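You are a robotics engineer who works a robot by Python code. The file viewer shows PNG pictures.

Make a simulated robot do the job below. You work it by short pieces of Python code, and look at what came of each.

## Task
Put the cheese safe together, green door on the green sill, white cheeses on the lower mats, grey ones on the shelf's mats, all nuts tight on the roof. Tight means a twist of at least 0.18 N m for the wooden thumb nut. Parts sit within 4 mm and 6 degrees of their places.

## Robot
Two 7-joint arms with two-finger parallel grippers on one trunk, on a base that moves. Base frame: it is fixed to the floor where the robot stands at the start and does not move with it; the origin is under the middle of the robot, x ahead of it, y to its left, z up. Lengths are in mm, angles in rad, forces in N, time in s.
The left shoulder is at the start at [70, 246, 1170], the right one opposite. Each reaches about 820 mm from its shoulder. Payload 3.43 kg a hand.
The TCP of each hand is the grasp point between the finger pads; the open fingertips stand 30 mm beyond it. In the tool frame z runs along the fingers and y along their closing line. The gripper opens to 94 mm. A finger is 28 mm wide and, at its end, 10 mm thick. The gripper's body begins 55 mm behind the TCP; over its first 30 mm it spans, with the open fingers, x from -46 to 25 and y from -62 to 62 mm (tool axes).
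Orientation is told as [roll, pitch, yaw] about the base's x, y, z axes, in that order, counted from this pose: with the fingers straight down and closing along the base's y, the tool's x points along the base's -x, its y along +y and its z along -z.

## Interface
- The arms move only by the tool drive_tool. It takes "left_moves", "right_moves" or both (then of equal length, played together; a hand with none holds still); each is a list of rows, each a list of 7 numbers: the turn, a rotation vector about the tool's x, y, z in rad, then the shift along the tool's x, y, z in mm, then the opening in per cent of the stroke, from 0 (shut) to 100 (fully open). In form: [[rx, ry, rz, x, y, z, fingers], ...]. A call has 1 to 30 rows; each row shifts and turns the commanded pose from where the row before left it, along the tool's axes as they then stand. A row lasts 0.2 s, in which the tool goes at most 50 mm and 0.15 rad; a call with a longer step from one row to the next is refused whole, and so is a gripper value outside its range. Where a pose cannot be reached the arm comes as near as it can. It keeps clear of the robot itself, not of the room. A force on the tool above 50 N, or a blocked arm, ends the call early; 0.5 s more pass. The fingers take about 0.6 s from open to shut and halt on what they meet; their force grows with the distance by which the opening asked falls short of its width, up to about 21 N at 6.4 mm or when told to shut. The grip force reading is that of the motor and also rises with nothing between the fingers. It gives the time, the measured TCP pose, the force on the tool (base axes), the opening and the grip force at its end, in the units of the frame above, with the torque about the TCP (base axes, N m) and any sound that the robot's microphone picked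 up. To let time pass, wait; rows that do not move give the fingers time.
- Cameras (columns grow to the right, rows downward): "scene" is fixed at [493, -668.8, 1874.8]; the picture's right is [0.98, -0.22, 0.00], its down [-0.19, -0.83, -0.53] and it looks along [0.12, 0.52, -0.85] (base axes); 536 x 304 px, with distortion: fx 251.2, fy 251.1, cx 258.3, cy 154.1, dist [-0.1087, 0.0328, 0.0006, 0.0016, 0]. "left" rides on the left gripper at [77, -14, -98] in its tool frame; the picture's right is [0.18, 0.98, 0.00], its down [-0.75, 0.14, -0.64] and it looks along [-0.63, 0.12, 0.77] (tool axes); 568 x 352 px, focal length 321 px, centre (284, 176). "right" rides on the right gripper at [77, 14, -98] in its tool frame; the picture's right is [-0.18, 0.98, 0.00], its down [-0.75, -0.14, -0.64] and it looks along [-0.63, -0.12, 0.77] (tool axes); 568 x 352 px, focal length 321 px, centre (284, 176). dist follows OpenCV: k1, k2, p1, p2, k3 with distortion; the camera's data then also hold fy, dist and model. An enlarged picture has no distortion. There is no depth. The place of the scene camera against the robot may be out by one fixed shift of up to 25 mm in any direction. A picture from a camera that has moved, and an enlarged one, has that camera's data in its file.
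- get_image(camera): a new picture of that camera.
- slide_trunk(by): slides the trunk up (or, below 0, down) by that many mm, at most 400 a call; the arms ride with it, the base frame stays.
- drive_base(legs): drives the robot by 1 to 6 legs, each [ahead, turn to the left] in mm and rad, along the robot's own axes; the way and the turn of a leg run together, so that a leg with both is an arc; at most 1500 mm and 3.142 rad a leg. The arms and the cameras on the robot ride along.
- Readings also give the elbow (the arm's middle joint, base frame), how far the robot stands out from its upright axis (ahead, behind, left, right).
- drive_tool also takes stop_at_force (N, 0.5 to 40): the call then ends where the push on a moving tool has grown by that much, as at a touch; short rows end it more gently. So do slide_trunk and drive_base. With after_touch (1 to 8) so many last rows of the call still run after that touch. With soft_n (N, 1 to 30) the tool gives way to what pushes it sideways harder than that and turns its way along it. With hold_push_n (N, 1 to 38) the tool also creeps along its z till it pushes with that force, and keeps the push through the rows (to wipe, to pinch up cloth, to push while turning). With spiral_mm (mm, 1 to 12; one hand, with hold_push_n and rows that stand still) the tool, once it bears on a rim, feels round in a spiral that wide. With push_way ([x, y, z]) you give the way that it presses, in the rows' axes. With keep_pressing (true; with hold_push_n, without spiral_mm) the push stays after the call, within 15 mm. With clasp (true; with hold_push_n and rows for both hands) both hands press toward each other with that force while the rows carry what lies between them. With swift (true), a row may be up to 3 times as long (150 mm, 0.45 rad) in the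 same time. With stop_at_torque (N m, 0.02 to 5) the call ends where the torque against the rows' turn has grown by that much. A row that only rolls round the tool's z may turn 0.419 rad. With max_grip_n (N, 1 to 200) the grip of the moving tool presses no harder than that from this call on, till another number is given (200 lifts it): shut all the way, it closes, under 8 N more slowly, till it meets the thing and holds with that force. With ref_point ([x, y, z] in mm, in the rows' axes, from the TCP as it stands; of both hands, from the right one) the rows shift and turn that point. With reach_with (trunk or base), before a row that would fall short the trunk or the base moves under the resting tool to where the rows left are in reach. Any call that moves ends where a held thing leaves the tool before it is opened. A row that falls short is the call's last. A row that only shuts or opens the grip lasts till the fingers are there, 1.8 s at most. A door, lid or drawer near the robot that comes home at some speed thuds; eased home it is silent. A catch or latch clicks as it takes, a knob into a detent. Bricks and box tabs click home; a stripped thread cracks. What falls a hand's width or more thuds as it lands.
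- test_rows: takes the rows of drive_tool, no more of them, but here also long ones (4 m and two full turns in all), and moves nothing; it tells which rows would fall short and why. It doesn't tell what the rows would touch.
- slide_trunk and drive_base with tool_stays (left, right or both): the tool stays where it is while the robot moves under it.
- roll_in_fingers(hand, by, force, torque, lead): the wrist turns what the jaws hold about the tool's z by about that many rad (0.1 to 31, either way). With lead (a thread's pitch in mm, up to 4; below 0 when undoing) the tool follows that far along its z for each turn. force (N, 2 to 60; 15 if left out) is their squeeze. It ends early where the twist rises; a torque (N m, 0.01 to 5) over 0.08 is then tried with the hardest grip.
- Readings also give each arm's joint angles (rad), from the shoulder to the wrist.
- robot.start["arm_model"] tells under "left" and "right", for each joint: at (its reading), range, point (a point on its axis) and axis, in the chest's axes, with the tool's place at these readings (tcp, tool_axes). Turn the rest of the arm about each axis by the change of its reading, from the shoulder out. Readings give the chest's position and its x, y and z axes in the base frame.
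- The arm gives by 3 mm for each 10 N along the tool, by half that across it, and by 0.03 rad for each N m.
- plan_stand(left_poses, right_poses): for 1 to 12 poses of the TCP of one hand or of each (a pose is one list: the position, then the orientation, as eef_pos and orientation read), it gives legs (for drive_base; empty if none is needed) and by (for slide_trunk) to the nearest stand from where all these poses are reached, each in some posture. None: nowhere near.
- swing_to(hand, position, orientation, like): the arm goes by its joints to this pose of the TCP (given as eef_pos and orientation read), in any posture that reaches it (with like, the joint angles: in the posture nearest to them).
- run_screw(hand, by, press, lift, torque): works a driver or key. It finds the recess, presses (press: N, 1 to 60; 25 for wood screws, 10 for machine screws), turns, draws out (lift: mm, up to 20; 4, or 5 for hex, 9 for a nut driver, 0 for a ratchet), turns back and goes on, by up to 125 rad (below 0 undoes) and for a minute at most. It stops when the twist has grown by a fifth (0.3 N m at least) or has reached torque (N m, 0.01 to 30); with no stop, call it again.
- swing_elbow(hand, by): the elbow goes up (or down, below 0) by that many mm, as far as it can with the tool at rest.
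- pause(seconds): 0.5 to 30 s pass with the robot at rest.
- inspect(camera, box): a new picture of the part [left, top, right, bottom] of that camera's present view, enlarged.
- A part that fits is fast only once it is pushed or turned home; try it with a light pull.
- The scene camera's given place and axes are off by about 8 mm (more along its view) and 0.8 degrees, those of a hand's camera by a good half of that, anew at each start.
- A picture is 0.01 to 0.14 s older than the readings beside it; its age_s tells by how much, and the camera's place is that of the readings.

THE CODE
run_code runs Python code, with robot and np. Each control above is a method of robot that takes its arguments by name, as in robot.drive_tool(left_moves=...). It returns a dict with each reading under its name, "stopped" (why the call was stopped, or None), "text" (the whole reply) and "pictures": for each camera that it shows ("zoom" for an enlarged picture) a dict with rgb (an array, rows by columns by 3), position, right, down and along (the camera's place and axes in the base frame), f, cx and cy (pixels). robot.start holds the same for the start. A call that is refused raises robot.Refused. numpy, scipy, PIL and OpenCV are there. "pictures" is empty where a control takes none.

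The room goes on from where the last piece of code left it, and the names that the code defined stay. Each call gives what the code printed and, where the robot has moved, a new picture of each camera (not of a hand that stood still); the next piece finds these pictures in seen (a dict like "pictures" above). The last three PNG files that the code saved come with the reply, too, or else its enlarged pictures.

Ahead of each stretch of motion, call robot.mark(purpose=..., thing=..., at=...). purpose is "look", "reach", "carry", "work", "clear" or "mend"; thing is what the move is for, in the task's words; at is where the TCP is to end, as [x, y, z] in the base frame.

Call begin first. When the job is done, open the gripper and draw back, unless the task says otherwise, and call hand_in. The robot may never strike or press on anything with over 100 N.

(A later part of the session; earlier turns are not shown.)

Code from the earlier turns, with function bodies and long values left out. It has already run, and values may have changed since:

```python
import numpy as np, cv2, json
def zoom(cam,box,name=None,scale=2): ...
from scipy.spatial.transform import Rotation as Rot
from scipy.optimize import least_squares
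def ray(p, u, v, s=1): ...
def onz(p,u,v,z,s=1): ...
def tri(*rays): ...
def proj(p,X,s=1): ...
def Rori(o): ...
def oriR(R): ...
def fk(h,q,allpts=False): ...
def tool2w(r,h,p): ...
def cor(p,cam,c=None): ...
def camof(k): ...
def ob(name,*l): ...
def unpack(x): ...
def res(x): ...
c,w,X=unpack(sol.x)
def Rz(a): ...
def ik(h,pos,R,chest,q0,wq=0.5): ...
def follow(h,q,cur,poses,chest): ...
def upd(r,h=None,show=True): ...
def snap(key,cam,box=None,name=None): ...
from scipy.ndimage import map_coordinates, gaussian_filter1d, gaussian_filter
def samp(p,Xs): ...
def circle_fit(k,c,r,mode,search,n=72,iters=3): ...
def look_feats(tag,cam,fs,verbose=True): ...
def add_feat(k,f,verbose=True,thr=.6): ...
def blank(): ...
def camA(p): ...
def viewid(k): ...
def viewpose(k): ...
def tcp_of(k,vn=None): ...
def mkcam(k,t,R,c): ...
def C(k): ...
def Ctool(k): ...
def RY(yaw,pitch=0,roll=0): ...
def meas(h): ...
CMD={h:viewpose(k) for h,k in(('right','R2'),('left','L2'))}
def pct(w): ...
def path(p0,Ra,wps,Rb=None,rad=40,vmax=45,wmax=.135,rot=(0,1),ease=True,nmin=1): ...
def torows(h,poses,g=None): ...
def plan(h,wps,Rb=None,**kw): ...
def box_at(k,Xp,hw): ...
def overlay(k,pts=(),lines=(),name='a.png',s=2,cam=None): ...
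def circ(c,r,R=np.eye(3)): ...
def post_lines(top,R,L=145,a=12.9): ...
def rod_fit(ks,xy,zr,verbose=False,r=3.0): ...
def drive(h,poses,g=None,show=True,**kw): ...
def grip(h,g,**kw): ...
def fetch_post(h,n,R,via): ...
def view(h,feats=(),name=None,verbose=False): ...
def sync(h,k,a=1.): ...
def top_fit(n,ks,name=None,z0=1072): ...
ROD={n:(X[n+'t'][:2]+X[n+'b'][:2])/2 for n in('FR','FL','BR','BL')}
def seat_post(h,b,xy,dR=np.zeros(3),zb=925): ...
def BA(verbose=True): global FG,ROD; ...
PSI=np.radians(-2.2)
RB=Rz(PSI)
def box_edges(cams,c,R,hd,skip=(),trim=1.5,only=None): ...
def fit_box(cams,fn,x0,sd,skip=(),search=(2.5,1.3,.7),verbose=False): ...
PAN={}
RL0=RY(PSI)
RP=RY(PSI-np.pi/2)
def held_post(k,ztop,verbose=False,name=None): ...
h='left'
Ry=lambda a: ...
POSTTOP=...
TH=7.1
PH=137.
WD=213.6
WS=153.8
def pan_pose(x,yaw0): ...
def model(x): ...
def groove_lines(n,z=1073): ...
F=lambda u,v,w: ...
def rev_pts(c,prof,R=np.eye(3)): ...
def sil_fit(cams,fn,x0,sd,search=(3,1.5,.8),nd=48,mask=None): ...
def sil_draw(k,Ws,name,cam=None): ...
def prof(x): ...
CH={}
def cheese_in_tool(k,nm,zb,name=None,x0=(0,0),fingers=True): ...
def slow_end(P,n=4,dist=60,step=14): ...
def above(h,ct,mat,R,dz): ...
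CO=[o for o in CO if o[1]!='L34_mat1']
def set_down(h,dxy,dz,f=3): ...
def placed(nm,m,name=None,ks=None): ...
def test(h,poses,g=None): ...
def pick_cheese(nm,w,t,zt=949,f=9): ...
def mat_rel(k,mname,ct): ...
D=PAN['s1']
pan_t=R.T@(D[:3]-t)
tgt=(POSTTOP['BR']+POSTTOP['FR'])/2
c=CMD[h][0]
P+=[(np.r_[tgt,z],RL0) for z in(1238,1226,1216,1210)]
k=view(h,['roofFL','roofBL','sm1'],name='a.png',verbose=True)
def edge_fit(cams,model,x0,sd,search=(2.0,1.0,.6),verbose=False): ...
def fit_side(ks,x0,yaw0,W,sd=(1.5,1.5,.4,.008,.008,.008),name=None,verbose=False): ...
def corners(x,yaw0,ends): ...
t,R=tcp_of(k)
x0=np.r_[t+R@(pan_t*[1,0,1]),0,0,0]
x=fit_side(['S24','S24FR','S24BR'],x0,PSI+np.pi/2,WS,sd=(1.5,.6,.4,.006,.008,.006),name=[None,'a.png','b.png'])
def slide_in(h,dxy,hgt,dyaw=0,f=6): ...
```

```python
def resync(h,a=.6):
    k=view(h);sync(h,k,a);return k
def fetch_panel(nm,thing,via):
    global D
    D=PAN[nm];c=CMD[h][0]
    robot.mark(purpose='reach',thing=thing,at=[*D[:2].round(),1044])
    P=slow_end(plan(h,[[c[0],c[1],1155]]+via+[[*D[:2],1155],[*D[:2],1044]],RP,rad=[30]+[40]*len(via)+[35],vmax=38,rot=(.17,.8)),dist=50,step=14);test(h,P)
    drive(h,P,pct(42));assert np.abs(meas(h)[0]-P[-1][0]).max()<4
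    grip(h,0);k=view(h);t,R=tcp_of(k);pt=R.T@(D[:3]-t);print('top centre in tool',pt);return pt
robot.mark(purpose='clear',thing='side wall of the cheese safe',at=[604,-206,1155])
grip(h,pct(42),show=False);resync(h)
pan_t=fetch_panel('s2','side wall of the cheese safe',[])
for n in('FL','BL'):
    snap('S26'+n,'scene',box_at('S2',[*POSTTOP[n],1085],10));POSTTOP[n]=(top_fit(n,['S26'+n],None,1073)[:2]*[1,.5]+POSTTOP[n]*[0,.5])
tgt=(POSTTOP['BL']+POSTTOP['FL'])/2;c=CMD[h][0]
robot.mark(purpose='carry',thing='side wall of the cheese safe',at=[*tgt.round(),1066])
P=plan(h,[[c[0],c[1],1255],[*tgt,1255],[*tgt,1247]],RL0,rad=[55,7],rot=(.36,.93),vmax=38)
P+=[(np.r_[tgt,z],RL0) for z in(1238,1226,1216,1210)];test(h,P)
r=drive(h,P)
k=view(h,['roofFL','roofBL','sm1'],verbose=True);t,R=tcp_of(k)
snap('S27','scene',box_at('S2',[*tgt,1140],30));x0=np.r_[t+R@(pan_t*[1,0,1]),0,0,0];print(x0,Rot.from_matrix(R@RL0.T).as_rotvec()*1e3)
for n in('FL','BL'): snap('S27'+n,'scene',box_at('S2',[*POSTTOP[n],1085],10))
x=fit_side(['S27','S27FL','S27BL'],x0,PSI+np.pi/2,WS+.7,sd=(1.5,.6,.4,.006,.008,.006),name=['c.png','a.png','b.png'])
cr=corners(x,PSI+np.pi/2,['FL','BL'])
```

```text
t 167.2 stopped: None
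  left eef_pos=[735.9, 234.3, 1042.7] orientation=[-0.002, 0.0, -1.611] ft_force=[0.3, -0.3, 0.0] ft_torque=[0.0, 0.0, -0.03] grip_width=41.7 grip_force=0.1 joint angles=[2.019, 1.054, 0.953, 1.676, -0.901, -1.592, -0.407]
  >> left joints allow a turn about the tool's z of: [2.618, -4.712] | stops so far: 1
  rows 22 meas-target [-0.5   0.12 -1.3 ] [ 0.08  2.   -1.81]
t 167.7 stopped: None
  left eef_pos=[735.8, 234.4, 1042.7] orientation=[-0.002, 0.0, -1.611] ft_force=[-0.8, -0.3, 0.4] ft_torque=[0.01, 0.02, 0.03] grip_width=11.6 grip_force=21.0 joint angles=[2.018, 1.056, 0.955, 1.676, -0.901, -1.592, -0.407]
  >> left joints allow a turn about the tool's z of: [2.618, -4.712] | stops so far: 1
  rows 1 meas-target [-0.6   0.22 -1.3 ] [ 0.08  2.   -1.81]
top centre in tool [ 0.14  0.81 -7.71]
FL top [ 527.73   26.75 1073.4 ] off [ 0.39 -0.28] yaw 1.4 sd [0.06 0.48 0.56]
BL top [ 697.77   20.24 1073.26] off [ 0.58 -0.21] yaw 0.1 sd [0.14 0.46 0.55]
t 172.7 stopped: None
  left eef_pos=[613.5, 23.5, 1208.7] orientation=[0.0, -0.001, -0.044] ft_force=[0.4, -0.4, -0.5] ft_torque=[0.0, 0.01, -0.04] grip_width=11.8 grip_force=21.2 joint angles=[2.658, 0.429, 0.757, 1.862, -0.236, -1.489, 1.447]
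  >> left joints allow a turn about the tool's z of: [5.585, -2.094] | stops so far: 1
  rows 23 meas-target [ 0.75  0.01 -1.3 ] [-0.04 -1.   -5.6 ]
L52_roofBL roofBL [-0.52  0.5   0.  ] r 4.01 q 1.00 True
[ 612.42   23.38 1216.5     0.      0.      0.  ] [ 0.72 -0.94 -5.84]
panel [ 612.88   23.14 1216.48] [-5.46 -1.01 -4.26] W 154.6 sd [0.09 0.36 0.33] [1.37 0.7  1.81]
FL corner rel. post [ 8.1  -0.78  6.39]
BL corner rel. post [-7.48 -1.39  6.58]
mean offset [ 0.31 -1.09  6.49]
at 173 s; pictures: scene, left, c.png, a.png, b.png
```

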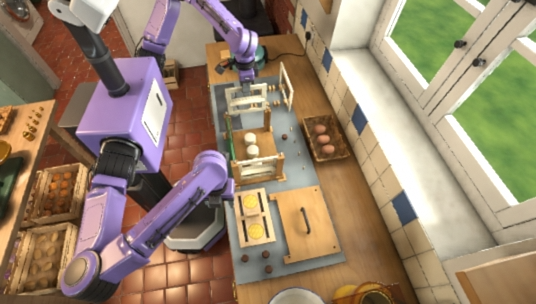

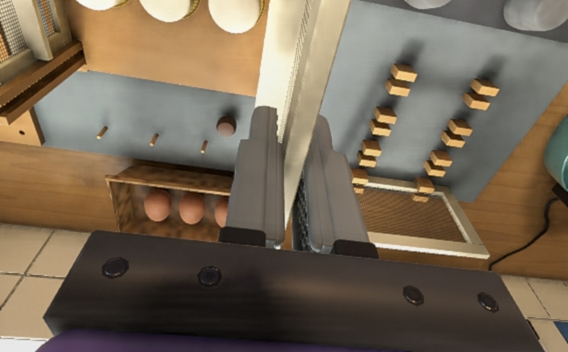

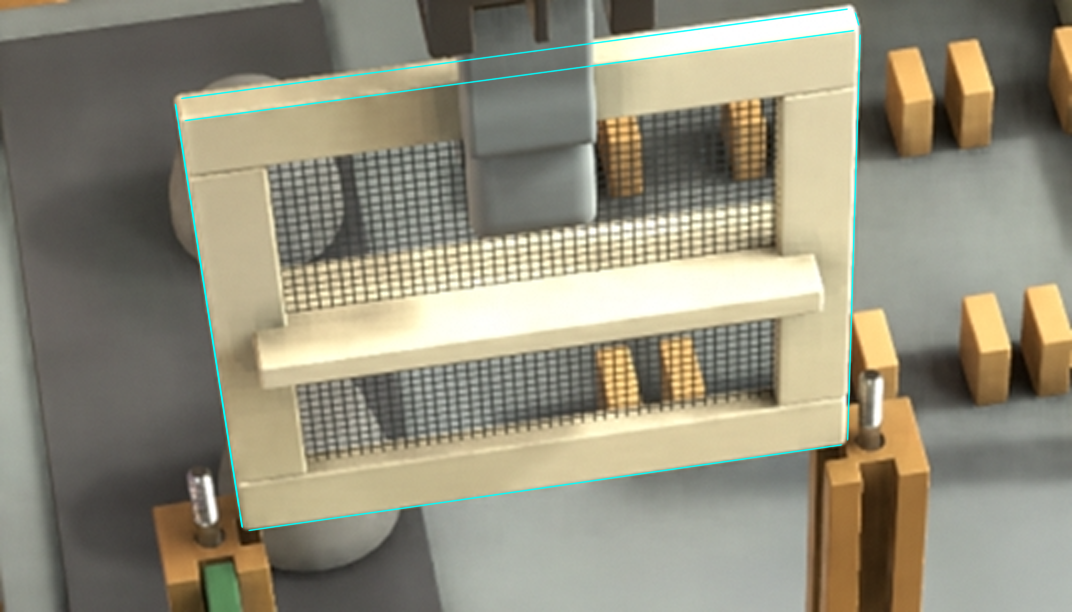

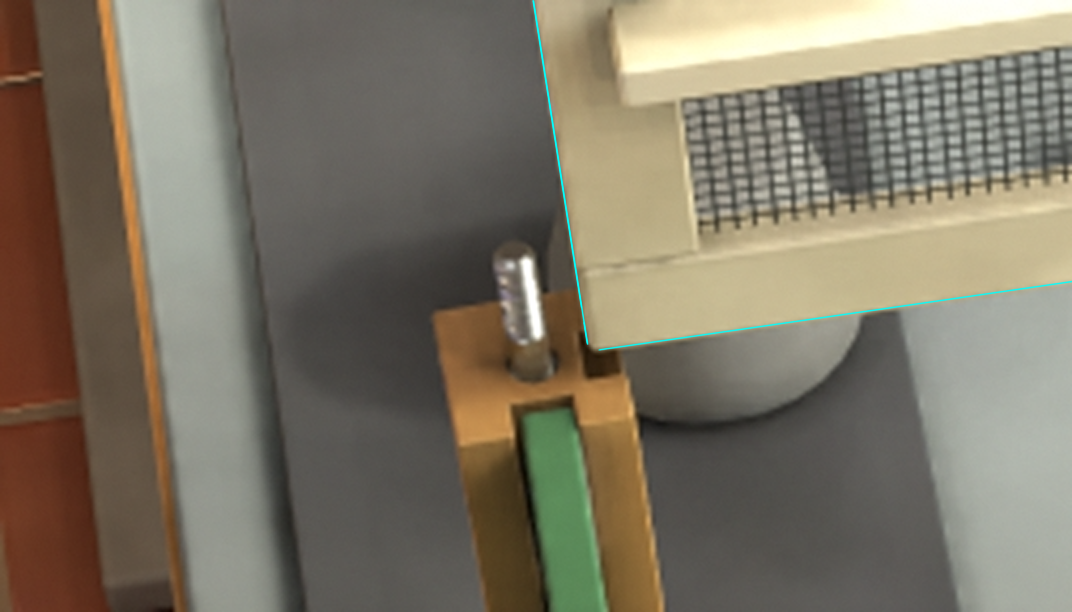

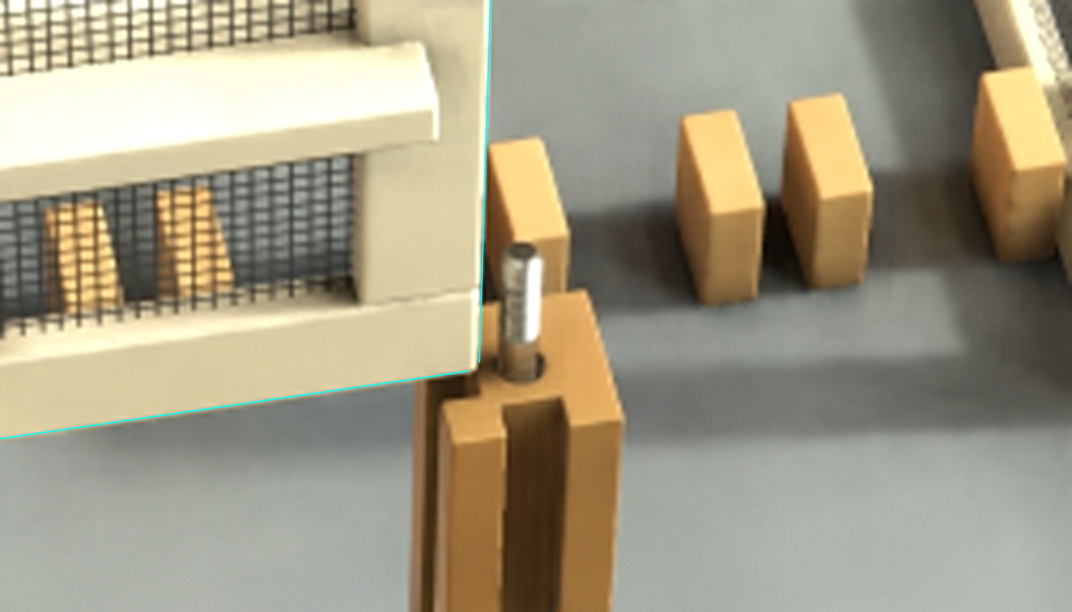

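```python
r=slide_in(h,[-.3,.65],6.5,dyaw=.004)
snap('S28','scene',box_at('S2',[*tgt,1020],30),'a.png');
```

```text
t 179.7 stopped: stopped in row 10 (left hand): the force on the tool changed by as much as was asked; the commanded pose now lies on the row's line, as far along as the tool got
  left eef_pos=[613.2, 23.7, 1065.6] orientation=[-0.001, -0.001, -0.035] ft_force=[0.2, -0.1, 1.1] ft_torque=[-0.03, 0.02, 0.03] grip_width=11.8 grip_force=21.3 joint angles=[2.431, 0.361, 0.642, 1.977, -0.588, -1.065, 1.433]
  >> left joints allow a turn about the tool's z of: [5.585, -2.443] | stops so far: 1 | stopped in row 10 (left hand): the force on the tool changed by as much as was asked; the commanded pose now lies on the row's line, as far along as the tool got
  rows 10 meas-target [ 0.75 -0.44  6.8 ] [-1.03 -0.96 -0.6 ]
went down 144.4000000000001 of 146.20000000000005
at 180 s; pictures: scene, left, a.png
```

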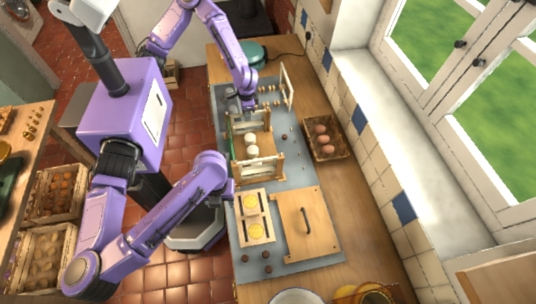

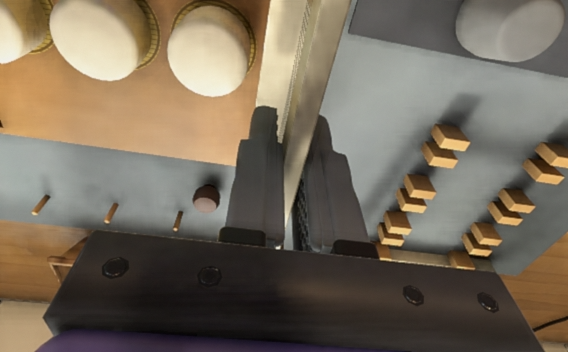

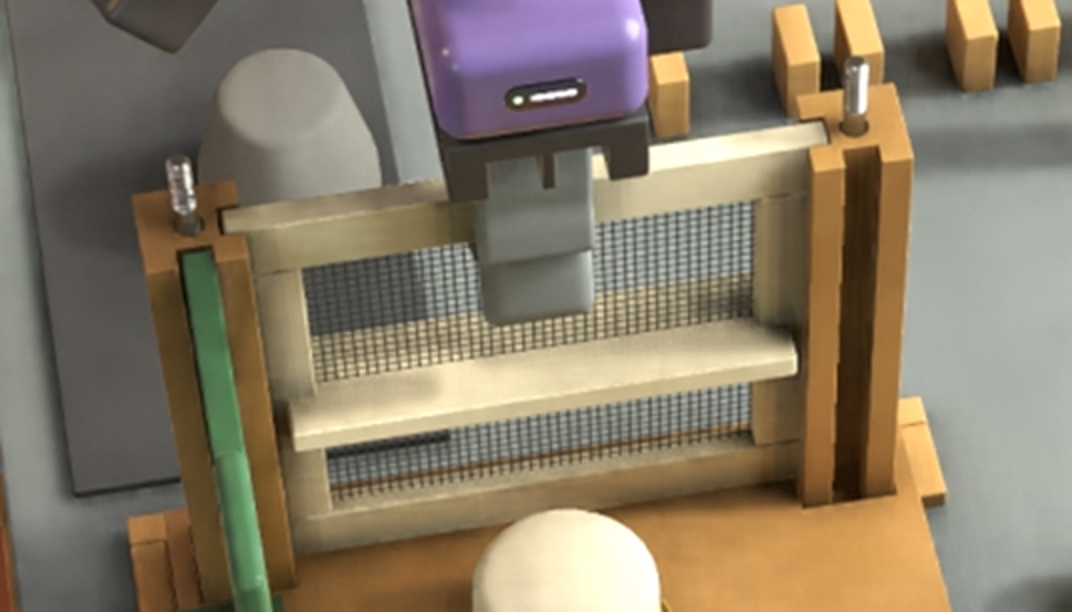

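```python
robot.mark(purpose='clear',thing='side wall of the cheese safe',at=[613,24,1155])
grip(h,pct(42),show=False);resync(h)
pan_t=fetch_panel('back','back wall of the cheese safe',[])
for n in('BR','BL'):
    snap('S29'+n,'scene',box_at('S2',[*POSTTOP[n],1085],10));POSTTOP[n]=(top_fit(n,['S29'+n],None,1073)[:2]*[1,.5]+POSTTOP[n]*[0,.5])
tgt=(POSTTOP['BL']+POSTTOP['BR'])/2;c=CMD[h][0]
robot.mark(purpose='carry',thing='back wall of the cheese safe',at=[*tgt.round(),1066])
P=plan(h,[[c[0],c[1],1110],[810,190,1255],[*tgt,1255],[*tgt,1247]],RP,rad=[20,55,7],vmax=38)
P+=[(np.r_[tgt,z],RP) for z in(1246,1238,1226,1216,1210)];test(h,P)
r=drive(h,P)
k=view(h,['roofFL','roofBL','roofFR','roofBR','sm1','sm2'],verbose=True);t,R=tcp_of(k)
snap('S30','scene',box_at('S2',[*tgt,1140],42));x0=np.r_[t+R@(pan_t*[1,0,1]),0,0,0];print(x0,Rot.from_matrix(R@RP.T).as_rotvec()*1e3)
for n in('BR','BL'): snap('S30'+n,'scene',box_at('S2',[*POSTTOP[n],1085],10))
x=fit_side(['S30','S30BR','S30BL'],x0,PSI,WD+.5,sd=(1,.7,.4,.005,.008,.006),name=['c.png','a.png','b.png'])
cr=corners(x,PSI,['BR','BL'])
```

```text
t 184.7 stopped: None
  left eef_pos=[847.6, 229.3, 1043.6] orientation=[-0.004, 0.001, -1.612] ft_force=[-0.6, -0.3, 0.2] ft_torque=[0.01, 0.02, 0.03] grip_width=41.7 grip_force=0.0 joint angles=[1.852, 0.682, 0.965, 1.025, -0.679, -1.6, -0.709]
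  >> left joints allow a turn about the tool's z of: [2.443, -4.363] | stops so far: 1
  rows 20 meas-target [ 1.84 -0.27 -0.4 ] [ 1.16  3.96 -2.8 ]
t 185.3 stopped: None
  left eef_pos=[846.2, 229.5, 1044.7] orientation=[-0.002, 0.003, -1.612] ft_force=[-0.3, -1.3, 1.5] ft_torque=[0.01, -0.04, 0.02] grip_width=11.6 grip_force=21.0 joint angles=[1.854, 0.682, 0.963, 1.026, -0.679, -1.6, -0.709]
  >> left joints allow a turn about the tool's z of: [2.443, -4.363] | stops so far: 1
  rows 1 meas-target [ 0.44 -0.07  0.7 ] [ 3.08  1.88 -2.8 ]
top centre in tool [ 0.07 -0.41 -6.03]
BR top [ 688.55 -209.29 1073.69] off [ 0.18 -0.01] yaw -0.0 sd [0.18 0.43 0.75]
BL top [ 697.51   20.32 1073.62] off [ 0.32 -0.12] yaw -0.7 sd [0.14 0.46 0.55]
t 189.9 stopped: None
  left eef_pos=[693.6, -94.4, 1210.3] orientation=[-0.002, 0.001, -1.612] ft_force=[0.4, -0.3, 0.1] ft_torque=[-0.01, 0.04, -0.02] grip_width=11.6 grip_force=21.3 joint angles=[2.21, 0.122, 1.051, 1.197, -0.271, -1.784, 0.009]
  >> left joints allow a turn about the tool's z of: [3.84, -3.142] | stops so far: 1
  rows 21 meas-target [0.57 0.11 0.3 ] [ 1.08  1.96 -2.81]
L55_roofFL roofFL [2.39 1.27 0.  ] r 4.03 q 0.49 False
L55_roofBL roofBL [3.03 1.13 0.  ] r 4.09 q 0.54 False
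L55_roofFR roofFR [ 1.66 -1.7   0.  ] r 3.36 q 0.53 False
L55_roofBR roofBR [-0.7  -1.42  0.  ] r 3.43 q 0.62 True
L55_sm1 sm1 [0.71 2.42 0.  ] r 28.10 q 0.46 False
L55_sm2 sm2 [ 0.01 -0.99  0.  ] r 28.63 q 0.89 True
[ 693.22  -94.22 1216.32    0.      0.      0.  ] [ 1.34  3.27 -1.5 ]
panel [ 694.08  -93.73 1216.55] [-3.12 13.43  0.17] W 214.1 sd [0.14 0.39 0.37] [1.26 1.02 0.87]
BR corner rel. post [-0.71  8.11  6.95]
BL corner rel. post [-0.9  -7.46  6.17]
mean offset [-0.81  0.33  6.56]
at 190 s; pictures: scene, left, c.png, a.png, b.png
```

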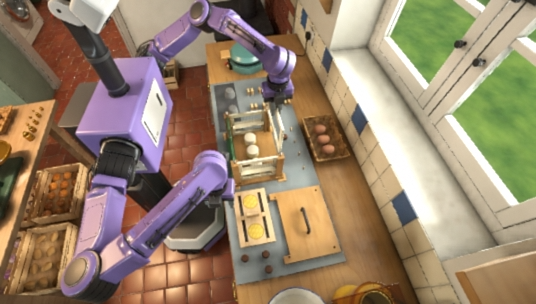

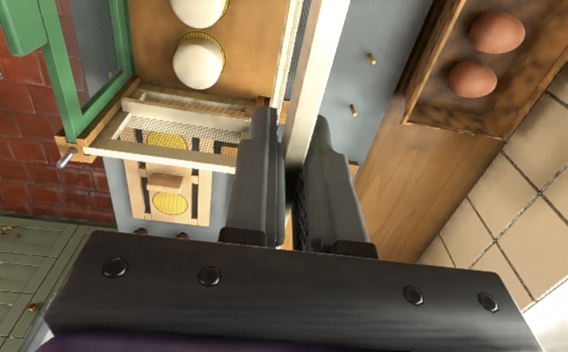

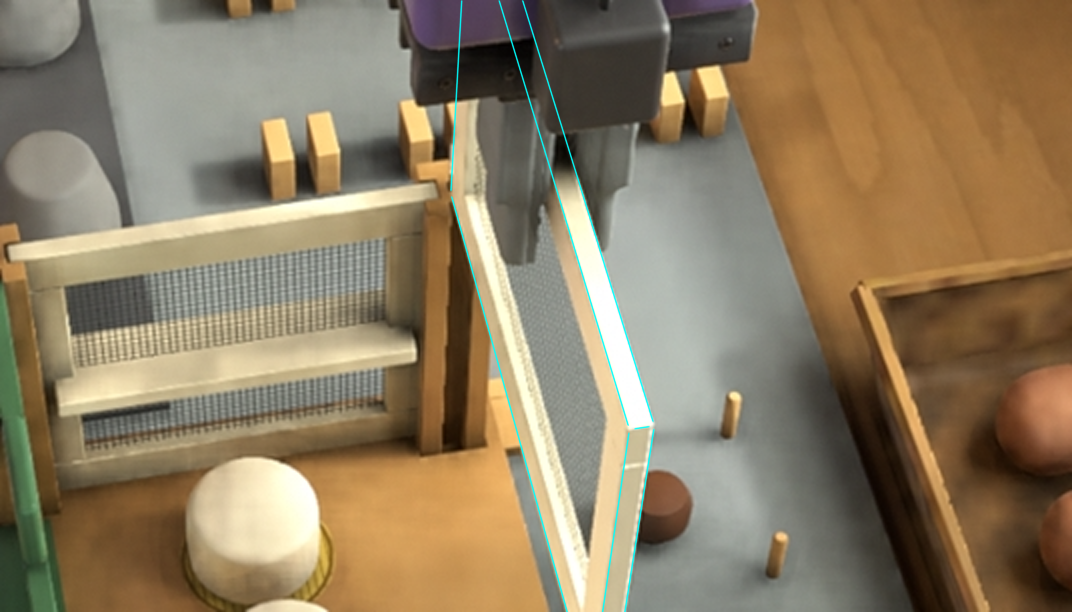

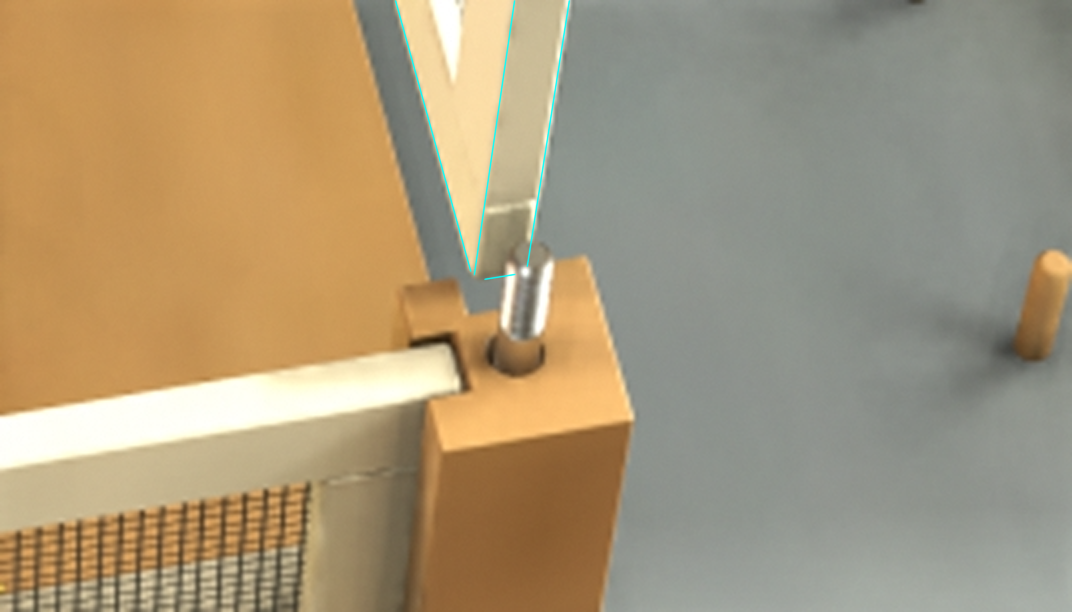

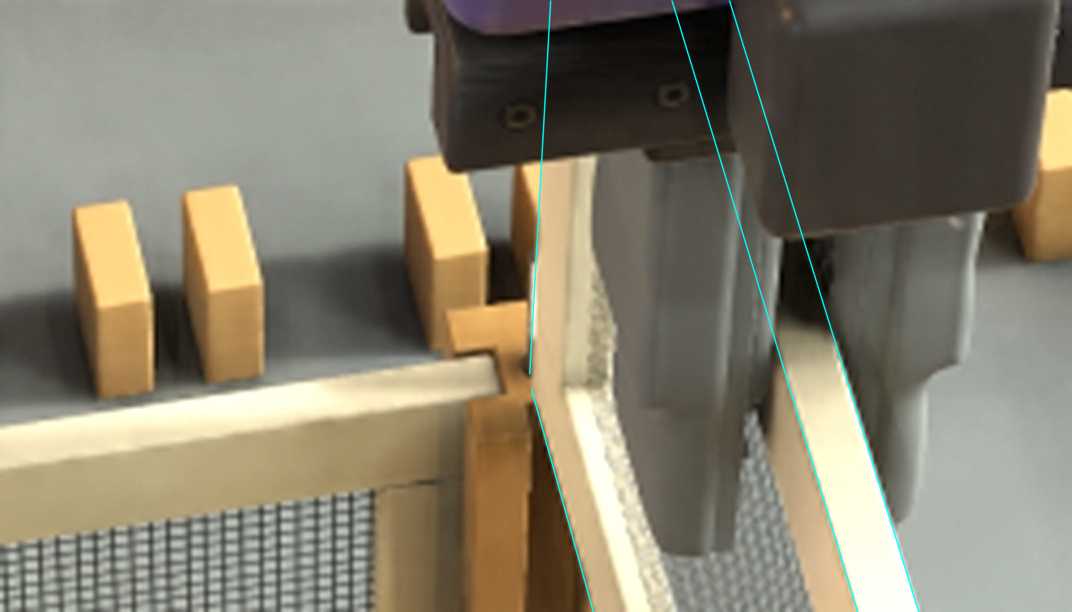

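```python
CO=[o for o in CO if o[1]!='L55_roofBR']
c,Q=CMD[h];Q=Ry(-.0025)@Q;a=c+[.5,-.3,-3]
P=[(a,Q),(a-[0,0,.5],Q),(a-[0,0,15],Q)]+path(a-[0,0,15],Q,[[a[0]-1.0,a[1],c[2]-151]],vmax=20,ease=False)
r=drive(h,P,stop_at_force=6);print('went down',c[2]-CMD[h][0][2])
snap('S31','scene',box_at('S2',[*tgt,1020],42),'a.png');
```

```text
t 196.9 stopped: stopped in row 10 (left hand): the force on the tool changed by as much as was asked; the commanded pose now lies on the row's line, as far along as the tool got
  left eef_pos=[694.7, -95.2, 1065.7] orientation=[0.003, -0.001, -1.612] ft_force=[0.3, -1.0, 0.5] ft_torque=[0.03, -0.03, 0.01] grip_width=11.6 grip_force=21.3 joint angles=[2.012, 0.131, 0.965, 1.332, -0.567, -1.431, -0.049]
  >> left joints allow a turn about the tool's z of: [3.665, -3.142] | stops so far: 1 | stopped in row 10 (left hand): the force on the tool changed by as much as was asked; the commanded pose now lies on the row's line, as far along as the tool got
  rows 10 meas-target [ 2.17 -0.39  6.7 ] [-1.12 -0.46 -2.81]
went down 144.28409214970407
at 197 s; pictures: scene, left, a.png
```

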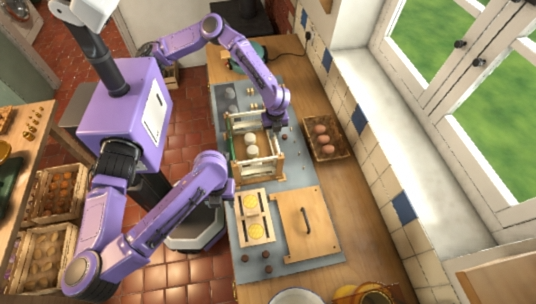

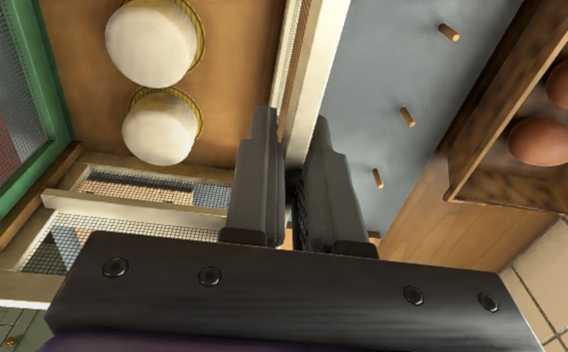

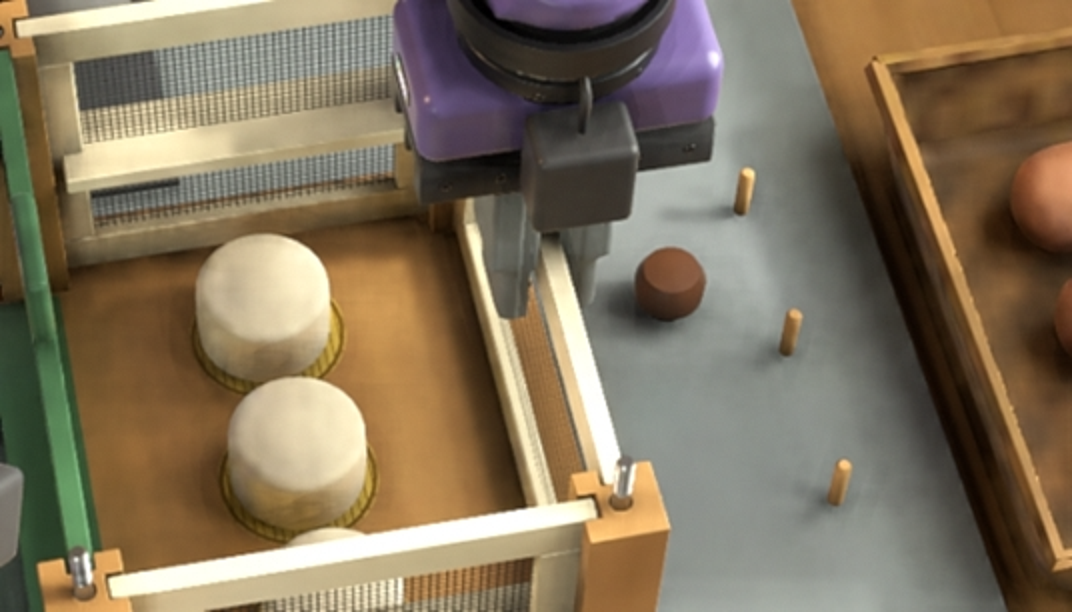

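```python
robot.mark(purpose='clear',thing='back wall of the cheese safe',at=[693,-95,1155])
grip(h,pct(42),show=False);resync(h)
c=CMD[h][0];G=CH['G1']
robot.mark(purpose='reach',thing='grey cheese',at=[*G[:2].round(),1015])
P=slow_end(plan(h,[[c[0],c[1],1155],[*G[:2],1155],[*G[:2],1015]],RP,rad=[30,40],vmax=36),dist=40,step=18);test(h,P)
r=drive(h,P,np.interp(np.arange(len(P)),[3,8],[pct(42),pct(86)]))
kg=view(h)
snap('S32','scene',box_at('S2',[608,-91,1020],55),'a.png')
snap('S32s','scene',box_at('S2',[550,-359,930],26),'b.png')
snap('S32l','scene',box_at('S2',[613,10,1000],26),'c.png')
```

```text
t 201.5 stopped: None
  left eef_pos=[563.4, 170.2, 1017.0] orientation=[-0.005, 0.003, -1.612] ft_force=[-0.1, -0.6, -0.1] ft_torque=[0.01, -0.03, -0.03] grip_width=86.0 grip_force=0.1 joint angles=[2.34, 1.143, 0.604, 2.344, -1.112, -1.421, 0.04]
  >> left joints allow a turn about the tool's z of: [3.142, -4.887] | stops so far: 1
  rows 17 meas-target [-2.19  1.38  2.  ] [ 3.2   4.88 -2.8 ]
at 201 s; pictures: scene, left, a.png, b.png, c.png
```

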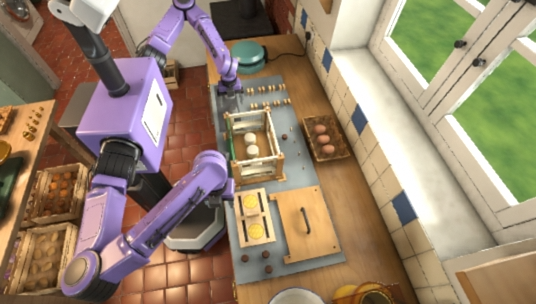

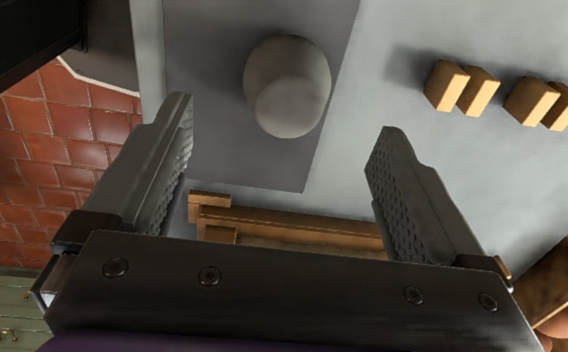

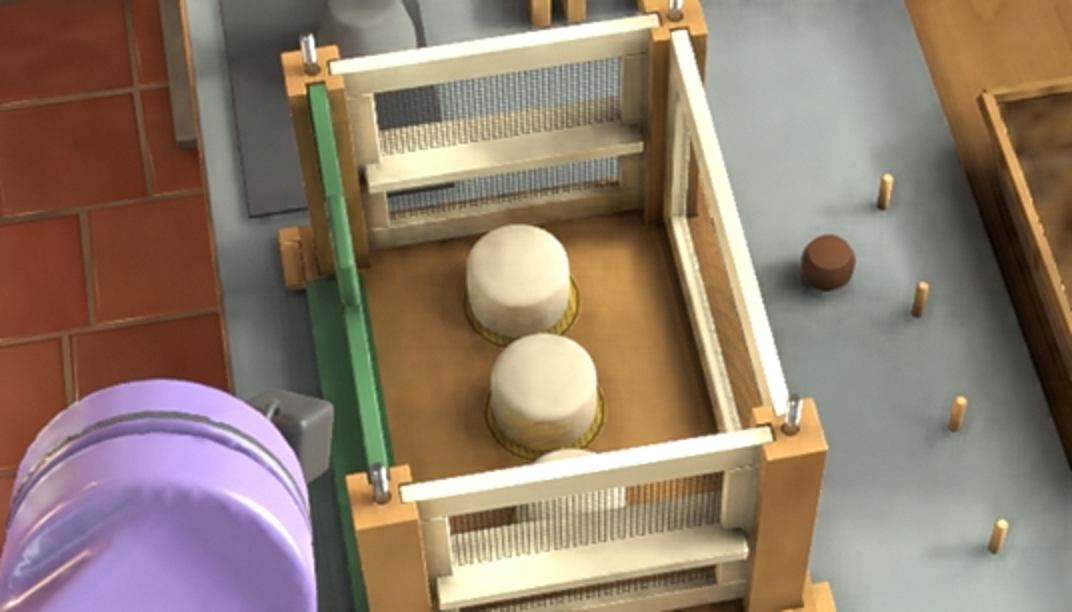

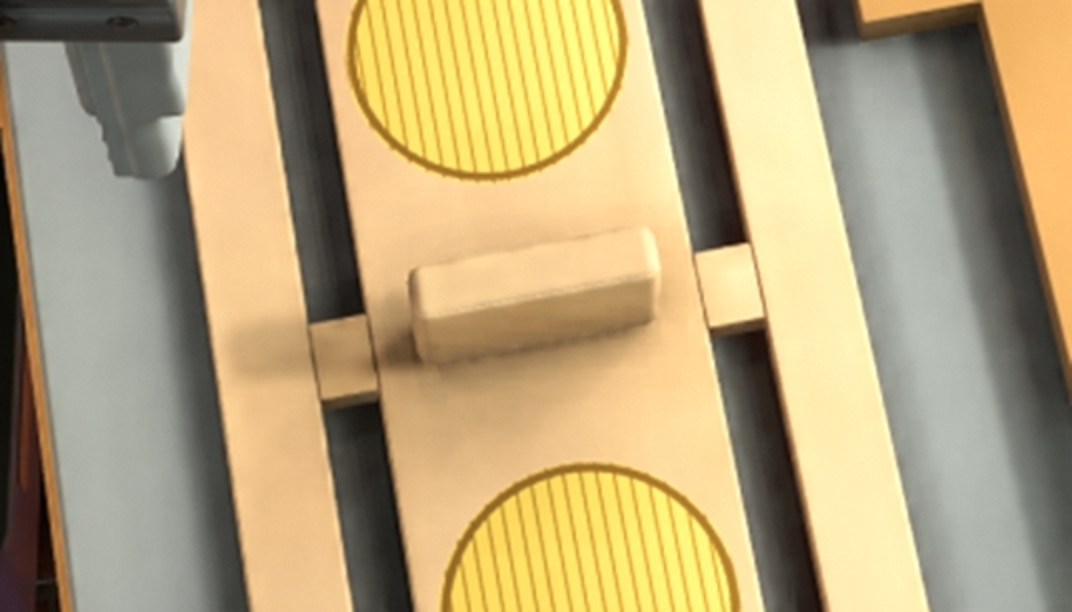

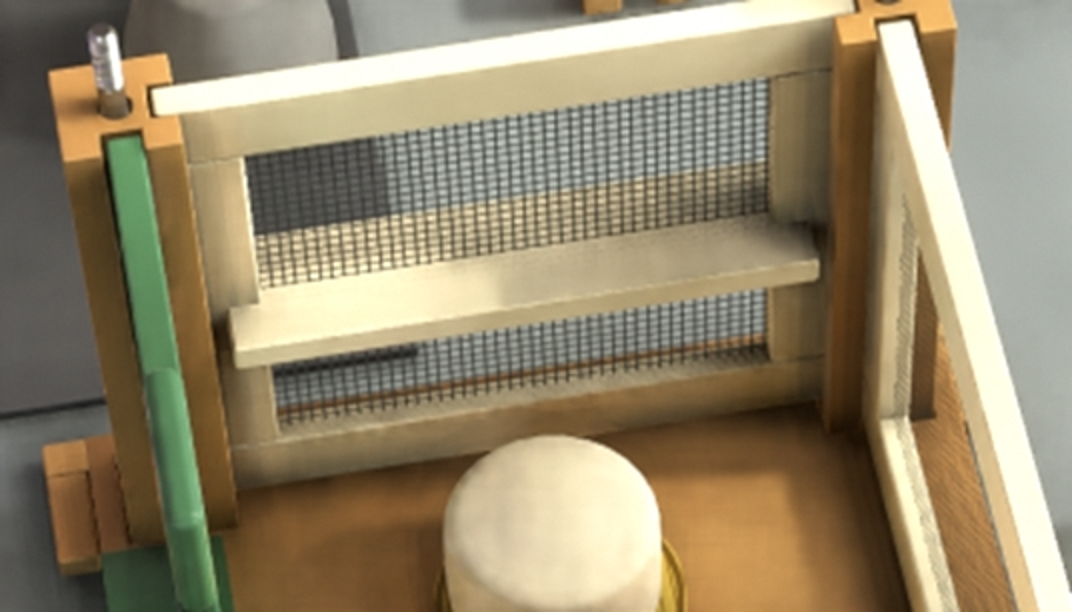

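```python
def onplane(p,u,v,P0,n,s=2):
    o,d=ray(p,u,v,s);return o+d*((P0-o)@n)/(d@n)
ey=RB[:,1];ex=RB[:,0];Pl=np.r_[(POSTTOP['FL']+POSTTOP['BL'])/2,0]
a=onplane(C('S32l'),229,309,Pl-3.5*ey,ey);b=onplane(C('S32l'),810,224,Pl-3.5*ey,ey);print('ledge root',a,b)
print('ledge tip',onz(C('S32l'),236,349,a[2],2),onz(C('S32l'),819,260,a[2],2))
print('wall top',onplane(C('S32l'),156,113,Pl-3.5*ey,ey),'foot',onplane(C('S32l'),238,490,Pl-3.5*ey,ey))
SC=(X['sm1']+X['sm2'])/2;print('shelf centre',SC,[X['shelf_'+n] for n in('fl','fr','bl','br')],np.mean([X['shelf_'+n] for n in('fl','fr','bl','br')],0))
print('shelf yaw',np.degrees(np.arctan2(*(X['sm1']-X['sm2'])[:2]*[-1,1])))
fn=lambda x:(np.r_[x[:2],SC[2]+x[4]/2],RB,x[2:5]/2)
snap('R60','right')
x,e,M=fit_box([C('S32s'),C('R3'),C('r3')],fn,[*SC[:2],48,11,30],[1,1,3,2,4]);print('fin',x,e)
overlay('S32s',[],[[a,b] for i,a,b in M if i==0],'a.png')
CTR=np.mean([ROD[n] for n in ROD],0);print(CTR,ROD,X['mat2'])
```

```text
ledge root [ 545.53   22.6  1003.37] [ 680.4    17.42 1002.29]
ledge tip [ 545.09   10.93 1003.37] [ 679.7     5.83 1003.37]
wall top [ 536.01   22.96 1073.36] foot [541.53  22.75 934.6 ]
shelf centre [ 549.4  -359.08  919.84] [array([ 487.94, -247.59,  918.96]), array([ 479.61, -464.14,  918.97]), array([ 619.89, -253.18,  918.95]), array([ 610.6 , -470.25,  918.98])] [ 549.51 -358.79  918.96]
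shelf yaw -2.2634153678912954
fin [ 548.2  -359.13   47.81   10.43   29.34] [0.05 0.06 0.09 0.12 0.16]
[607.9  -91.13] {'FR': array([ 518.7 , -202.71]), 'FL': array([527.34,  27.03]), 'BR': array([ 688.37, -209.28]), 'BL': array([697.19,  20.45])} [607.81 -91.12 933.7 ]
at 201 s; pictures: a.png
```

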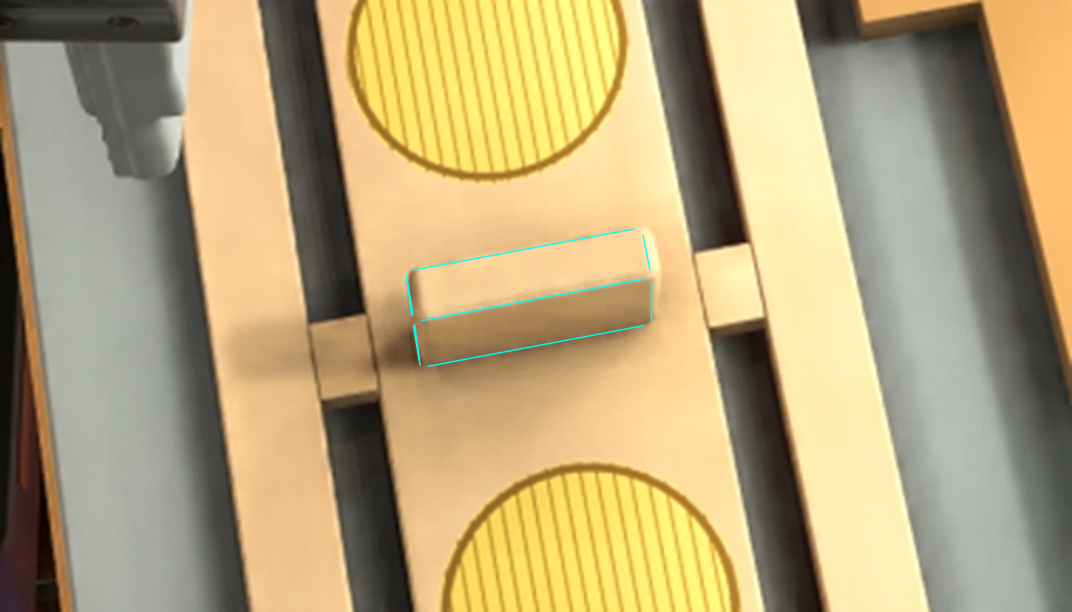

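```python
h='right';R180=RY(PSI-np.pi);resync(h,1.)
robot.mark(purpose='reach',thing='shelf',at=[*SC[:2].round(),960])
P=slow_end(plan(h,[[*SC[:2],1110],[*SC[:2],960.5]],R180,rad=50,vmax=36,rot=(0,.72)),dist=50,step=14);test(h,P)
r=drive(h,P,np.interp(np.arange(len(P)),[0,6],[pct(56),pct(44)]));assert np.abs(meas(h)[0]-P[-1][0]).max()<4
r=grip(h,0)
k=view(h,['sm1','sm2'],name='a.png',verbose=True)
```

```text
t 205.4 stopped: None
  right eef_pos=[548.4, -359.3, 958.6] orientation=[0.0, -0.007, 3.104] ft_force=[-0.1, 0.6, 0.2] ft_torque=[-0.02, 0.0, 0.04] grip_width=43.7 grip_force=0.0 joint angles=[1.953, 1.012, 0.827, 1.95, 1.246, 1.321, 0.314]
  >> right joints allow a turn about the tool's z of: [2.793, -3.316] | stops so far: 1
  rows 17 meas-target [-1.   -0.22 -1.9 ] [0.27 6.99 0.8 ]
t 206.0 stopped: None
  right eef_pos=[548.6, -359.3, 958.6] orientation=[0.0, -0.006, 3.106] ft_force=[-0.1, -1.0, 0.8] ft_torque=[0.02, 0.0, 0.0] grip_width=11.6 grip_force=21.0 joint angles=[1.953, 1.012, 0.827, 1.948, 1.246, 1.319, 0.314]
  >> right joints allow a turn about the tool's z of: [2.793, -3.316] | stops so far: 1
  rows 1 meas-target [-0.8  -0.22 -1.9 ] [0.22 6.   2.8 ]
R59_sm1 sm1 [ 1.48 -1.08  0.  ] r 28.40 q 1.00 True
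R59_sm2 sm2 [ 1.52 -0.37  0.  ] r 28.42 q 1.00 True
at 206 s; pictures: scene, right, a.png
```

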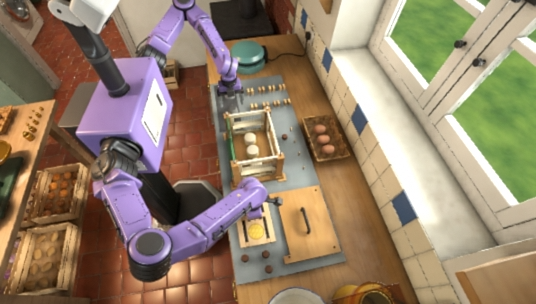

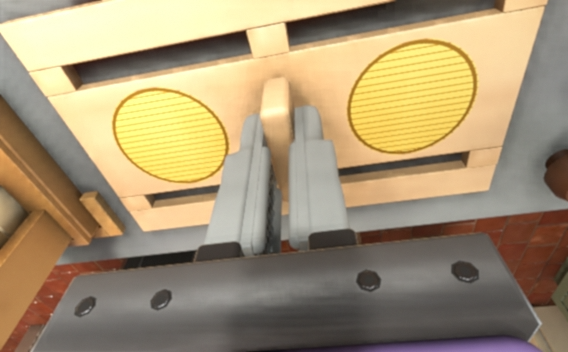

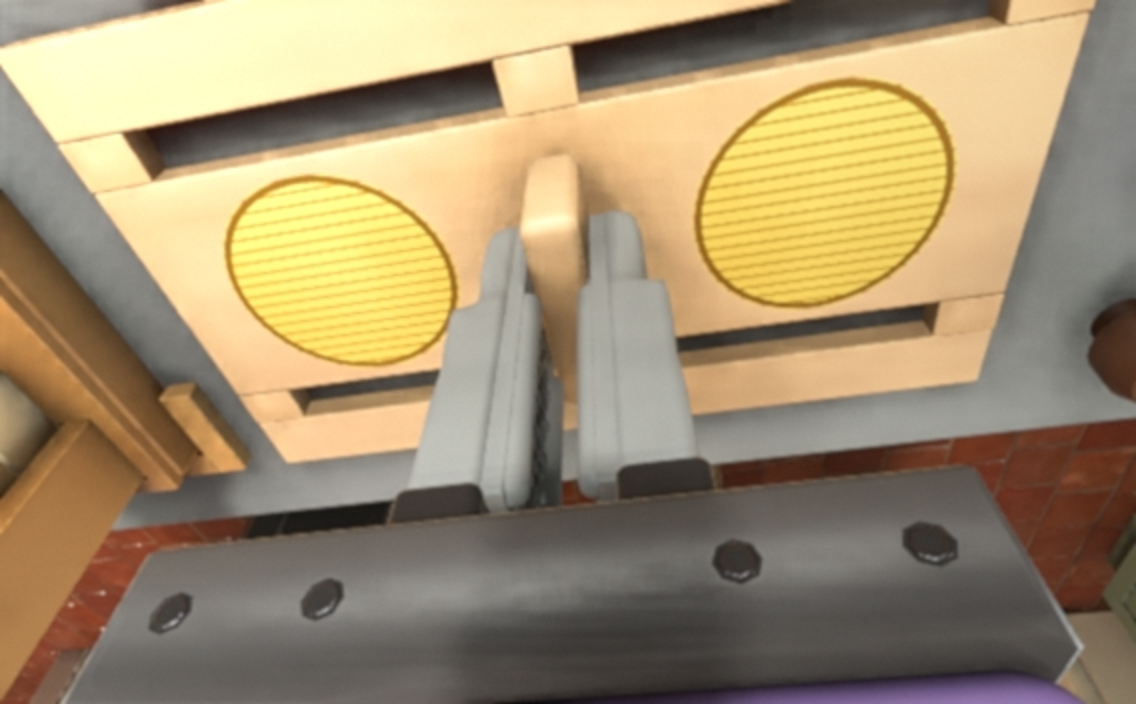

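```python
CO=[o for o in CO if not o[1].startswith('R59')]
def circ_any(cam,c,r,mode,search,R=np.eye(3),n=72):
    c=np.array(c,float);th=np.linspace(0,2*np.pi,n,endpoint=False);D2=np.c_[np.cos(th),np.sin(th)];D3=D2@R[:,:2].T
    for it in range(3):
        s=np.arange(max(r-search,.3),r+search,.1);g=samp(cam,c+D3[:,None]*s[None,:,None])[...,:2].mean(-1);ok=~np.isnan(g).any(1)
        sg=max(3,np.linalg.norm(c-cam['position'])/cam['f']*6)
        sc_=gaussian_filter1d(g[ok],max(sg,6) if mode=='ring' else sg,axis=1,order=2 if mode=='ring' else 1,mode='nearest')
        P2=D2[ok]*s[sc_.argmax(1)][:,None]
        so=least_squares(lambda a:np.r_[np.linalg.norm(P2-a[:2],axis=1)-a[2],(a[2]-r)*.3],[0,0,r],loss='cauchy',f_scale=.3)
        c+=R[:,:2]@so.x[:2];search=max(search*.55,1.5)
    return c,so.x[2],np.mean(np.abs(so.fun[:-1])<.5)*ok.mean()
def shelf_in_tool(k,zs):
    out=[]
    for s,bx in((-1,[100,70,240,195]),(1,[335,25,490,165])):
        snap(k+'s%d'%s,h,bx);out.append(circ_any(Ctool(k+'s%d'%s),[0,s*59.8,zs],28.4,'ring',5))
    cp=Ctool(k+'s1')['position'];sc_=np.linalg.norm(X['sm1']-X['sm2'])/np.linalg.norm(out[0][0]-out[1][0]);a,b=[cp+(o[0]-cp)*sc_ for o in out]
    print('mats in tool',a,b,'r',out[0][1]*sc_,out[1][1]*sc_,'q',out[0][2],out[1][2]);return a,b
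t,R=tcp_of(k);a,b=shelf_in_tool(k,t[2]-SC[2]);print('expected',R.T@(X['sm1']-t),R.T@(X['sm2']-t))
c=CMD[h][0];robot.mark(purpose='carry',thing='shelf',at=[608,-91,1049])
P=plan(h,[[c[0],c[1],1175],[*CTR,1175],[*CTR,1165]],R180,rad=[35,8],vmax=34)+[(np.r_[CTR,z],R180) for z in(1155,1143,1133,1127)];test(h,P)
r=drive(h,P)
k=view(h,name='a.png');a,b=shelf_in_tool(k,a[2]);t,R=tcp_of(k);print('shelf centre',t+R@(a+b)/2,CTR,'yaw',np.degrees(np.arctan2(*(R@(a-b))[:2]*[-1,1])),Rot.from_matrix(R@R180.T).as_rotvec()*1e3)
snap('S33','scene',box_at('S2',[608,-130,1080],45),'b.png');
```

```text
mats in tool [  1.27 -60.08  40.02] [ 0.94 59.85 40.02] r 28.522136223933064 28.51594309590831 q 1.0 1.0
expected [  0.27 -60.65  39.2 ] [-0.16 59.28 39.3 ]
t 210.6 stopped: None
  right eef_pos=[607.6, -91.4, 1128.2] orientation=[0.002, -0.007, 3.105] ft_force=[0.3, -0.4, -1.8] ft_torque=[0.02, 0.02, 0.0] grip_width=11.6 grip_force=21.0 joint angles=[2.054, 0.286, 1.225, 1.655, 1.546, 1.623, 0.583]
  >> right joints allow a turn about the tool's z of: [2.443, -3.491] | stops so far: 1
  rows 20 meas-target [-0.3  -0.27  1.2 ] [-1.74  7.07  1.81]
mats in tool [  1.16 -60.09  40.01] [ 1.13 59.84 40.01] r 28.50864235471156 28.513880727465008 q 1.0 1.0
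shelf centre [ 608.83  -91.36 1087.71] [607.9  -91.13] yaw -2.077778330149986 [-1.41  6.17  2.43]
at 211 s; pictures: scene, right, a.png, b.png
```

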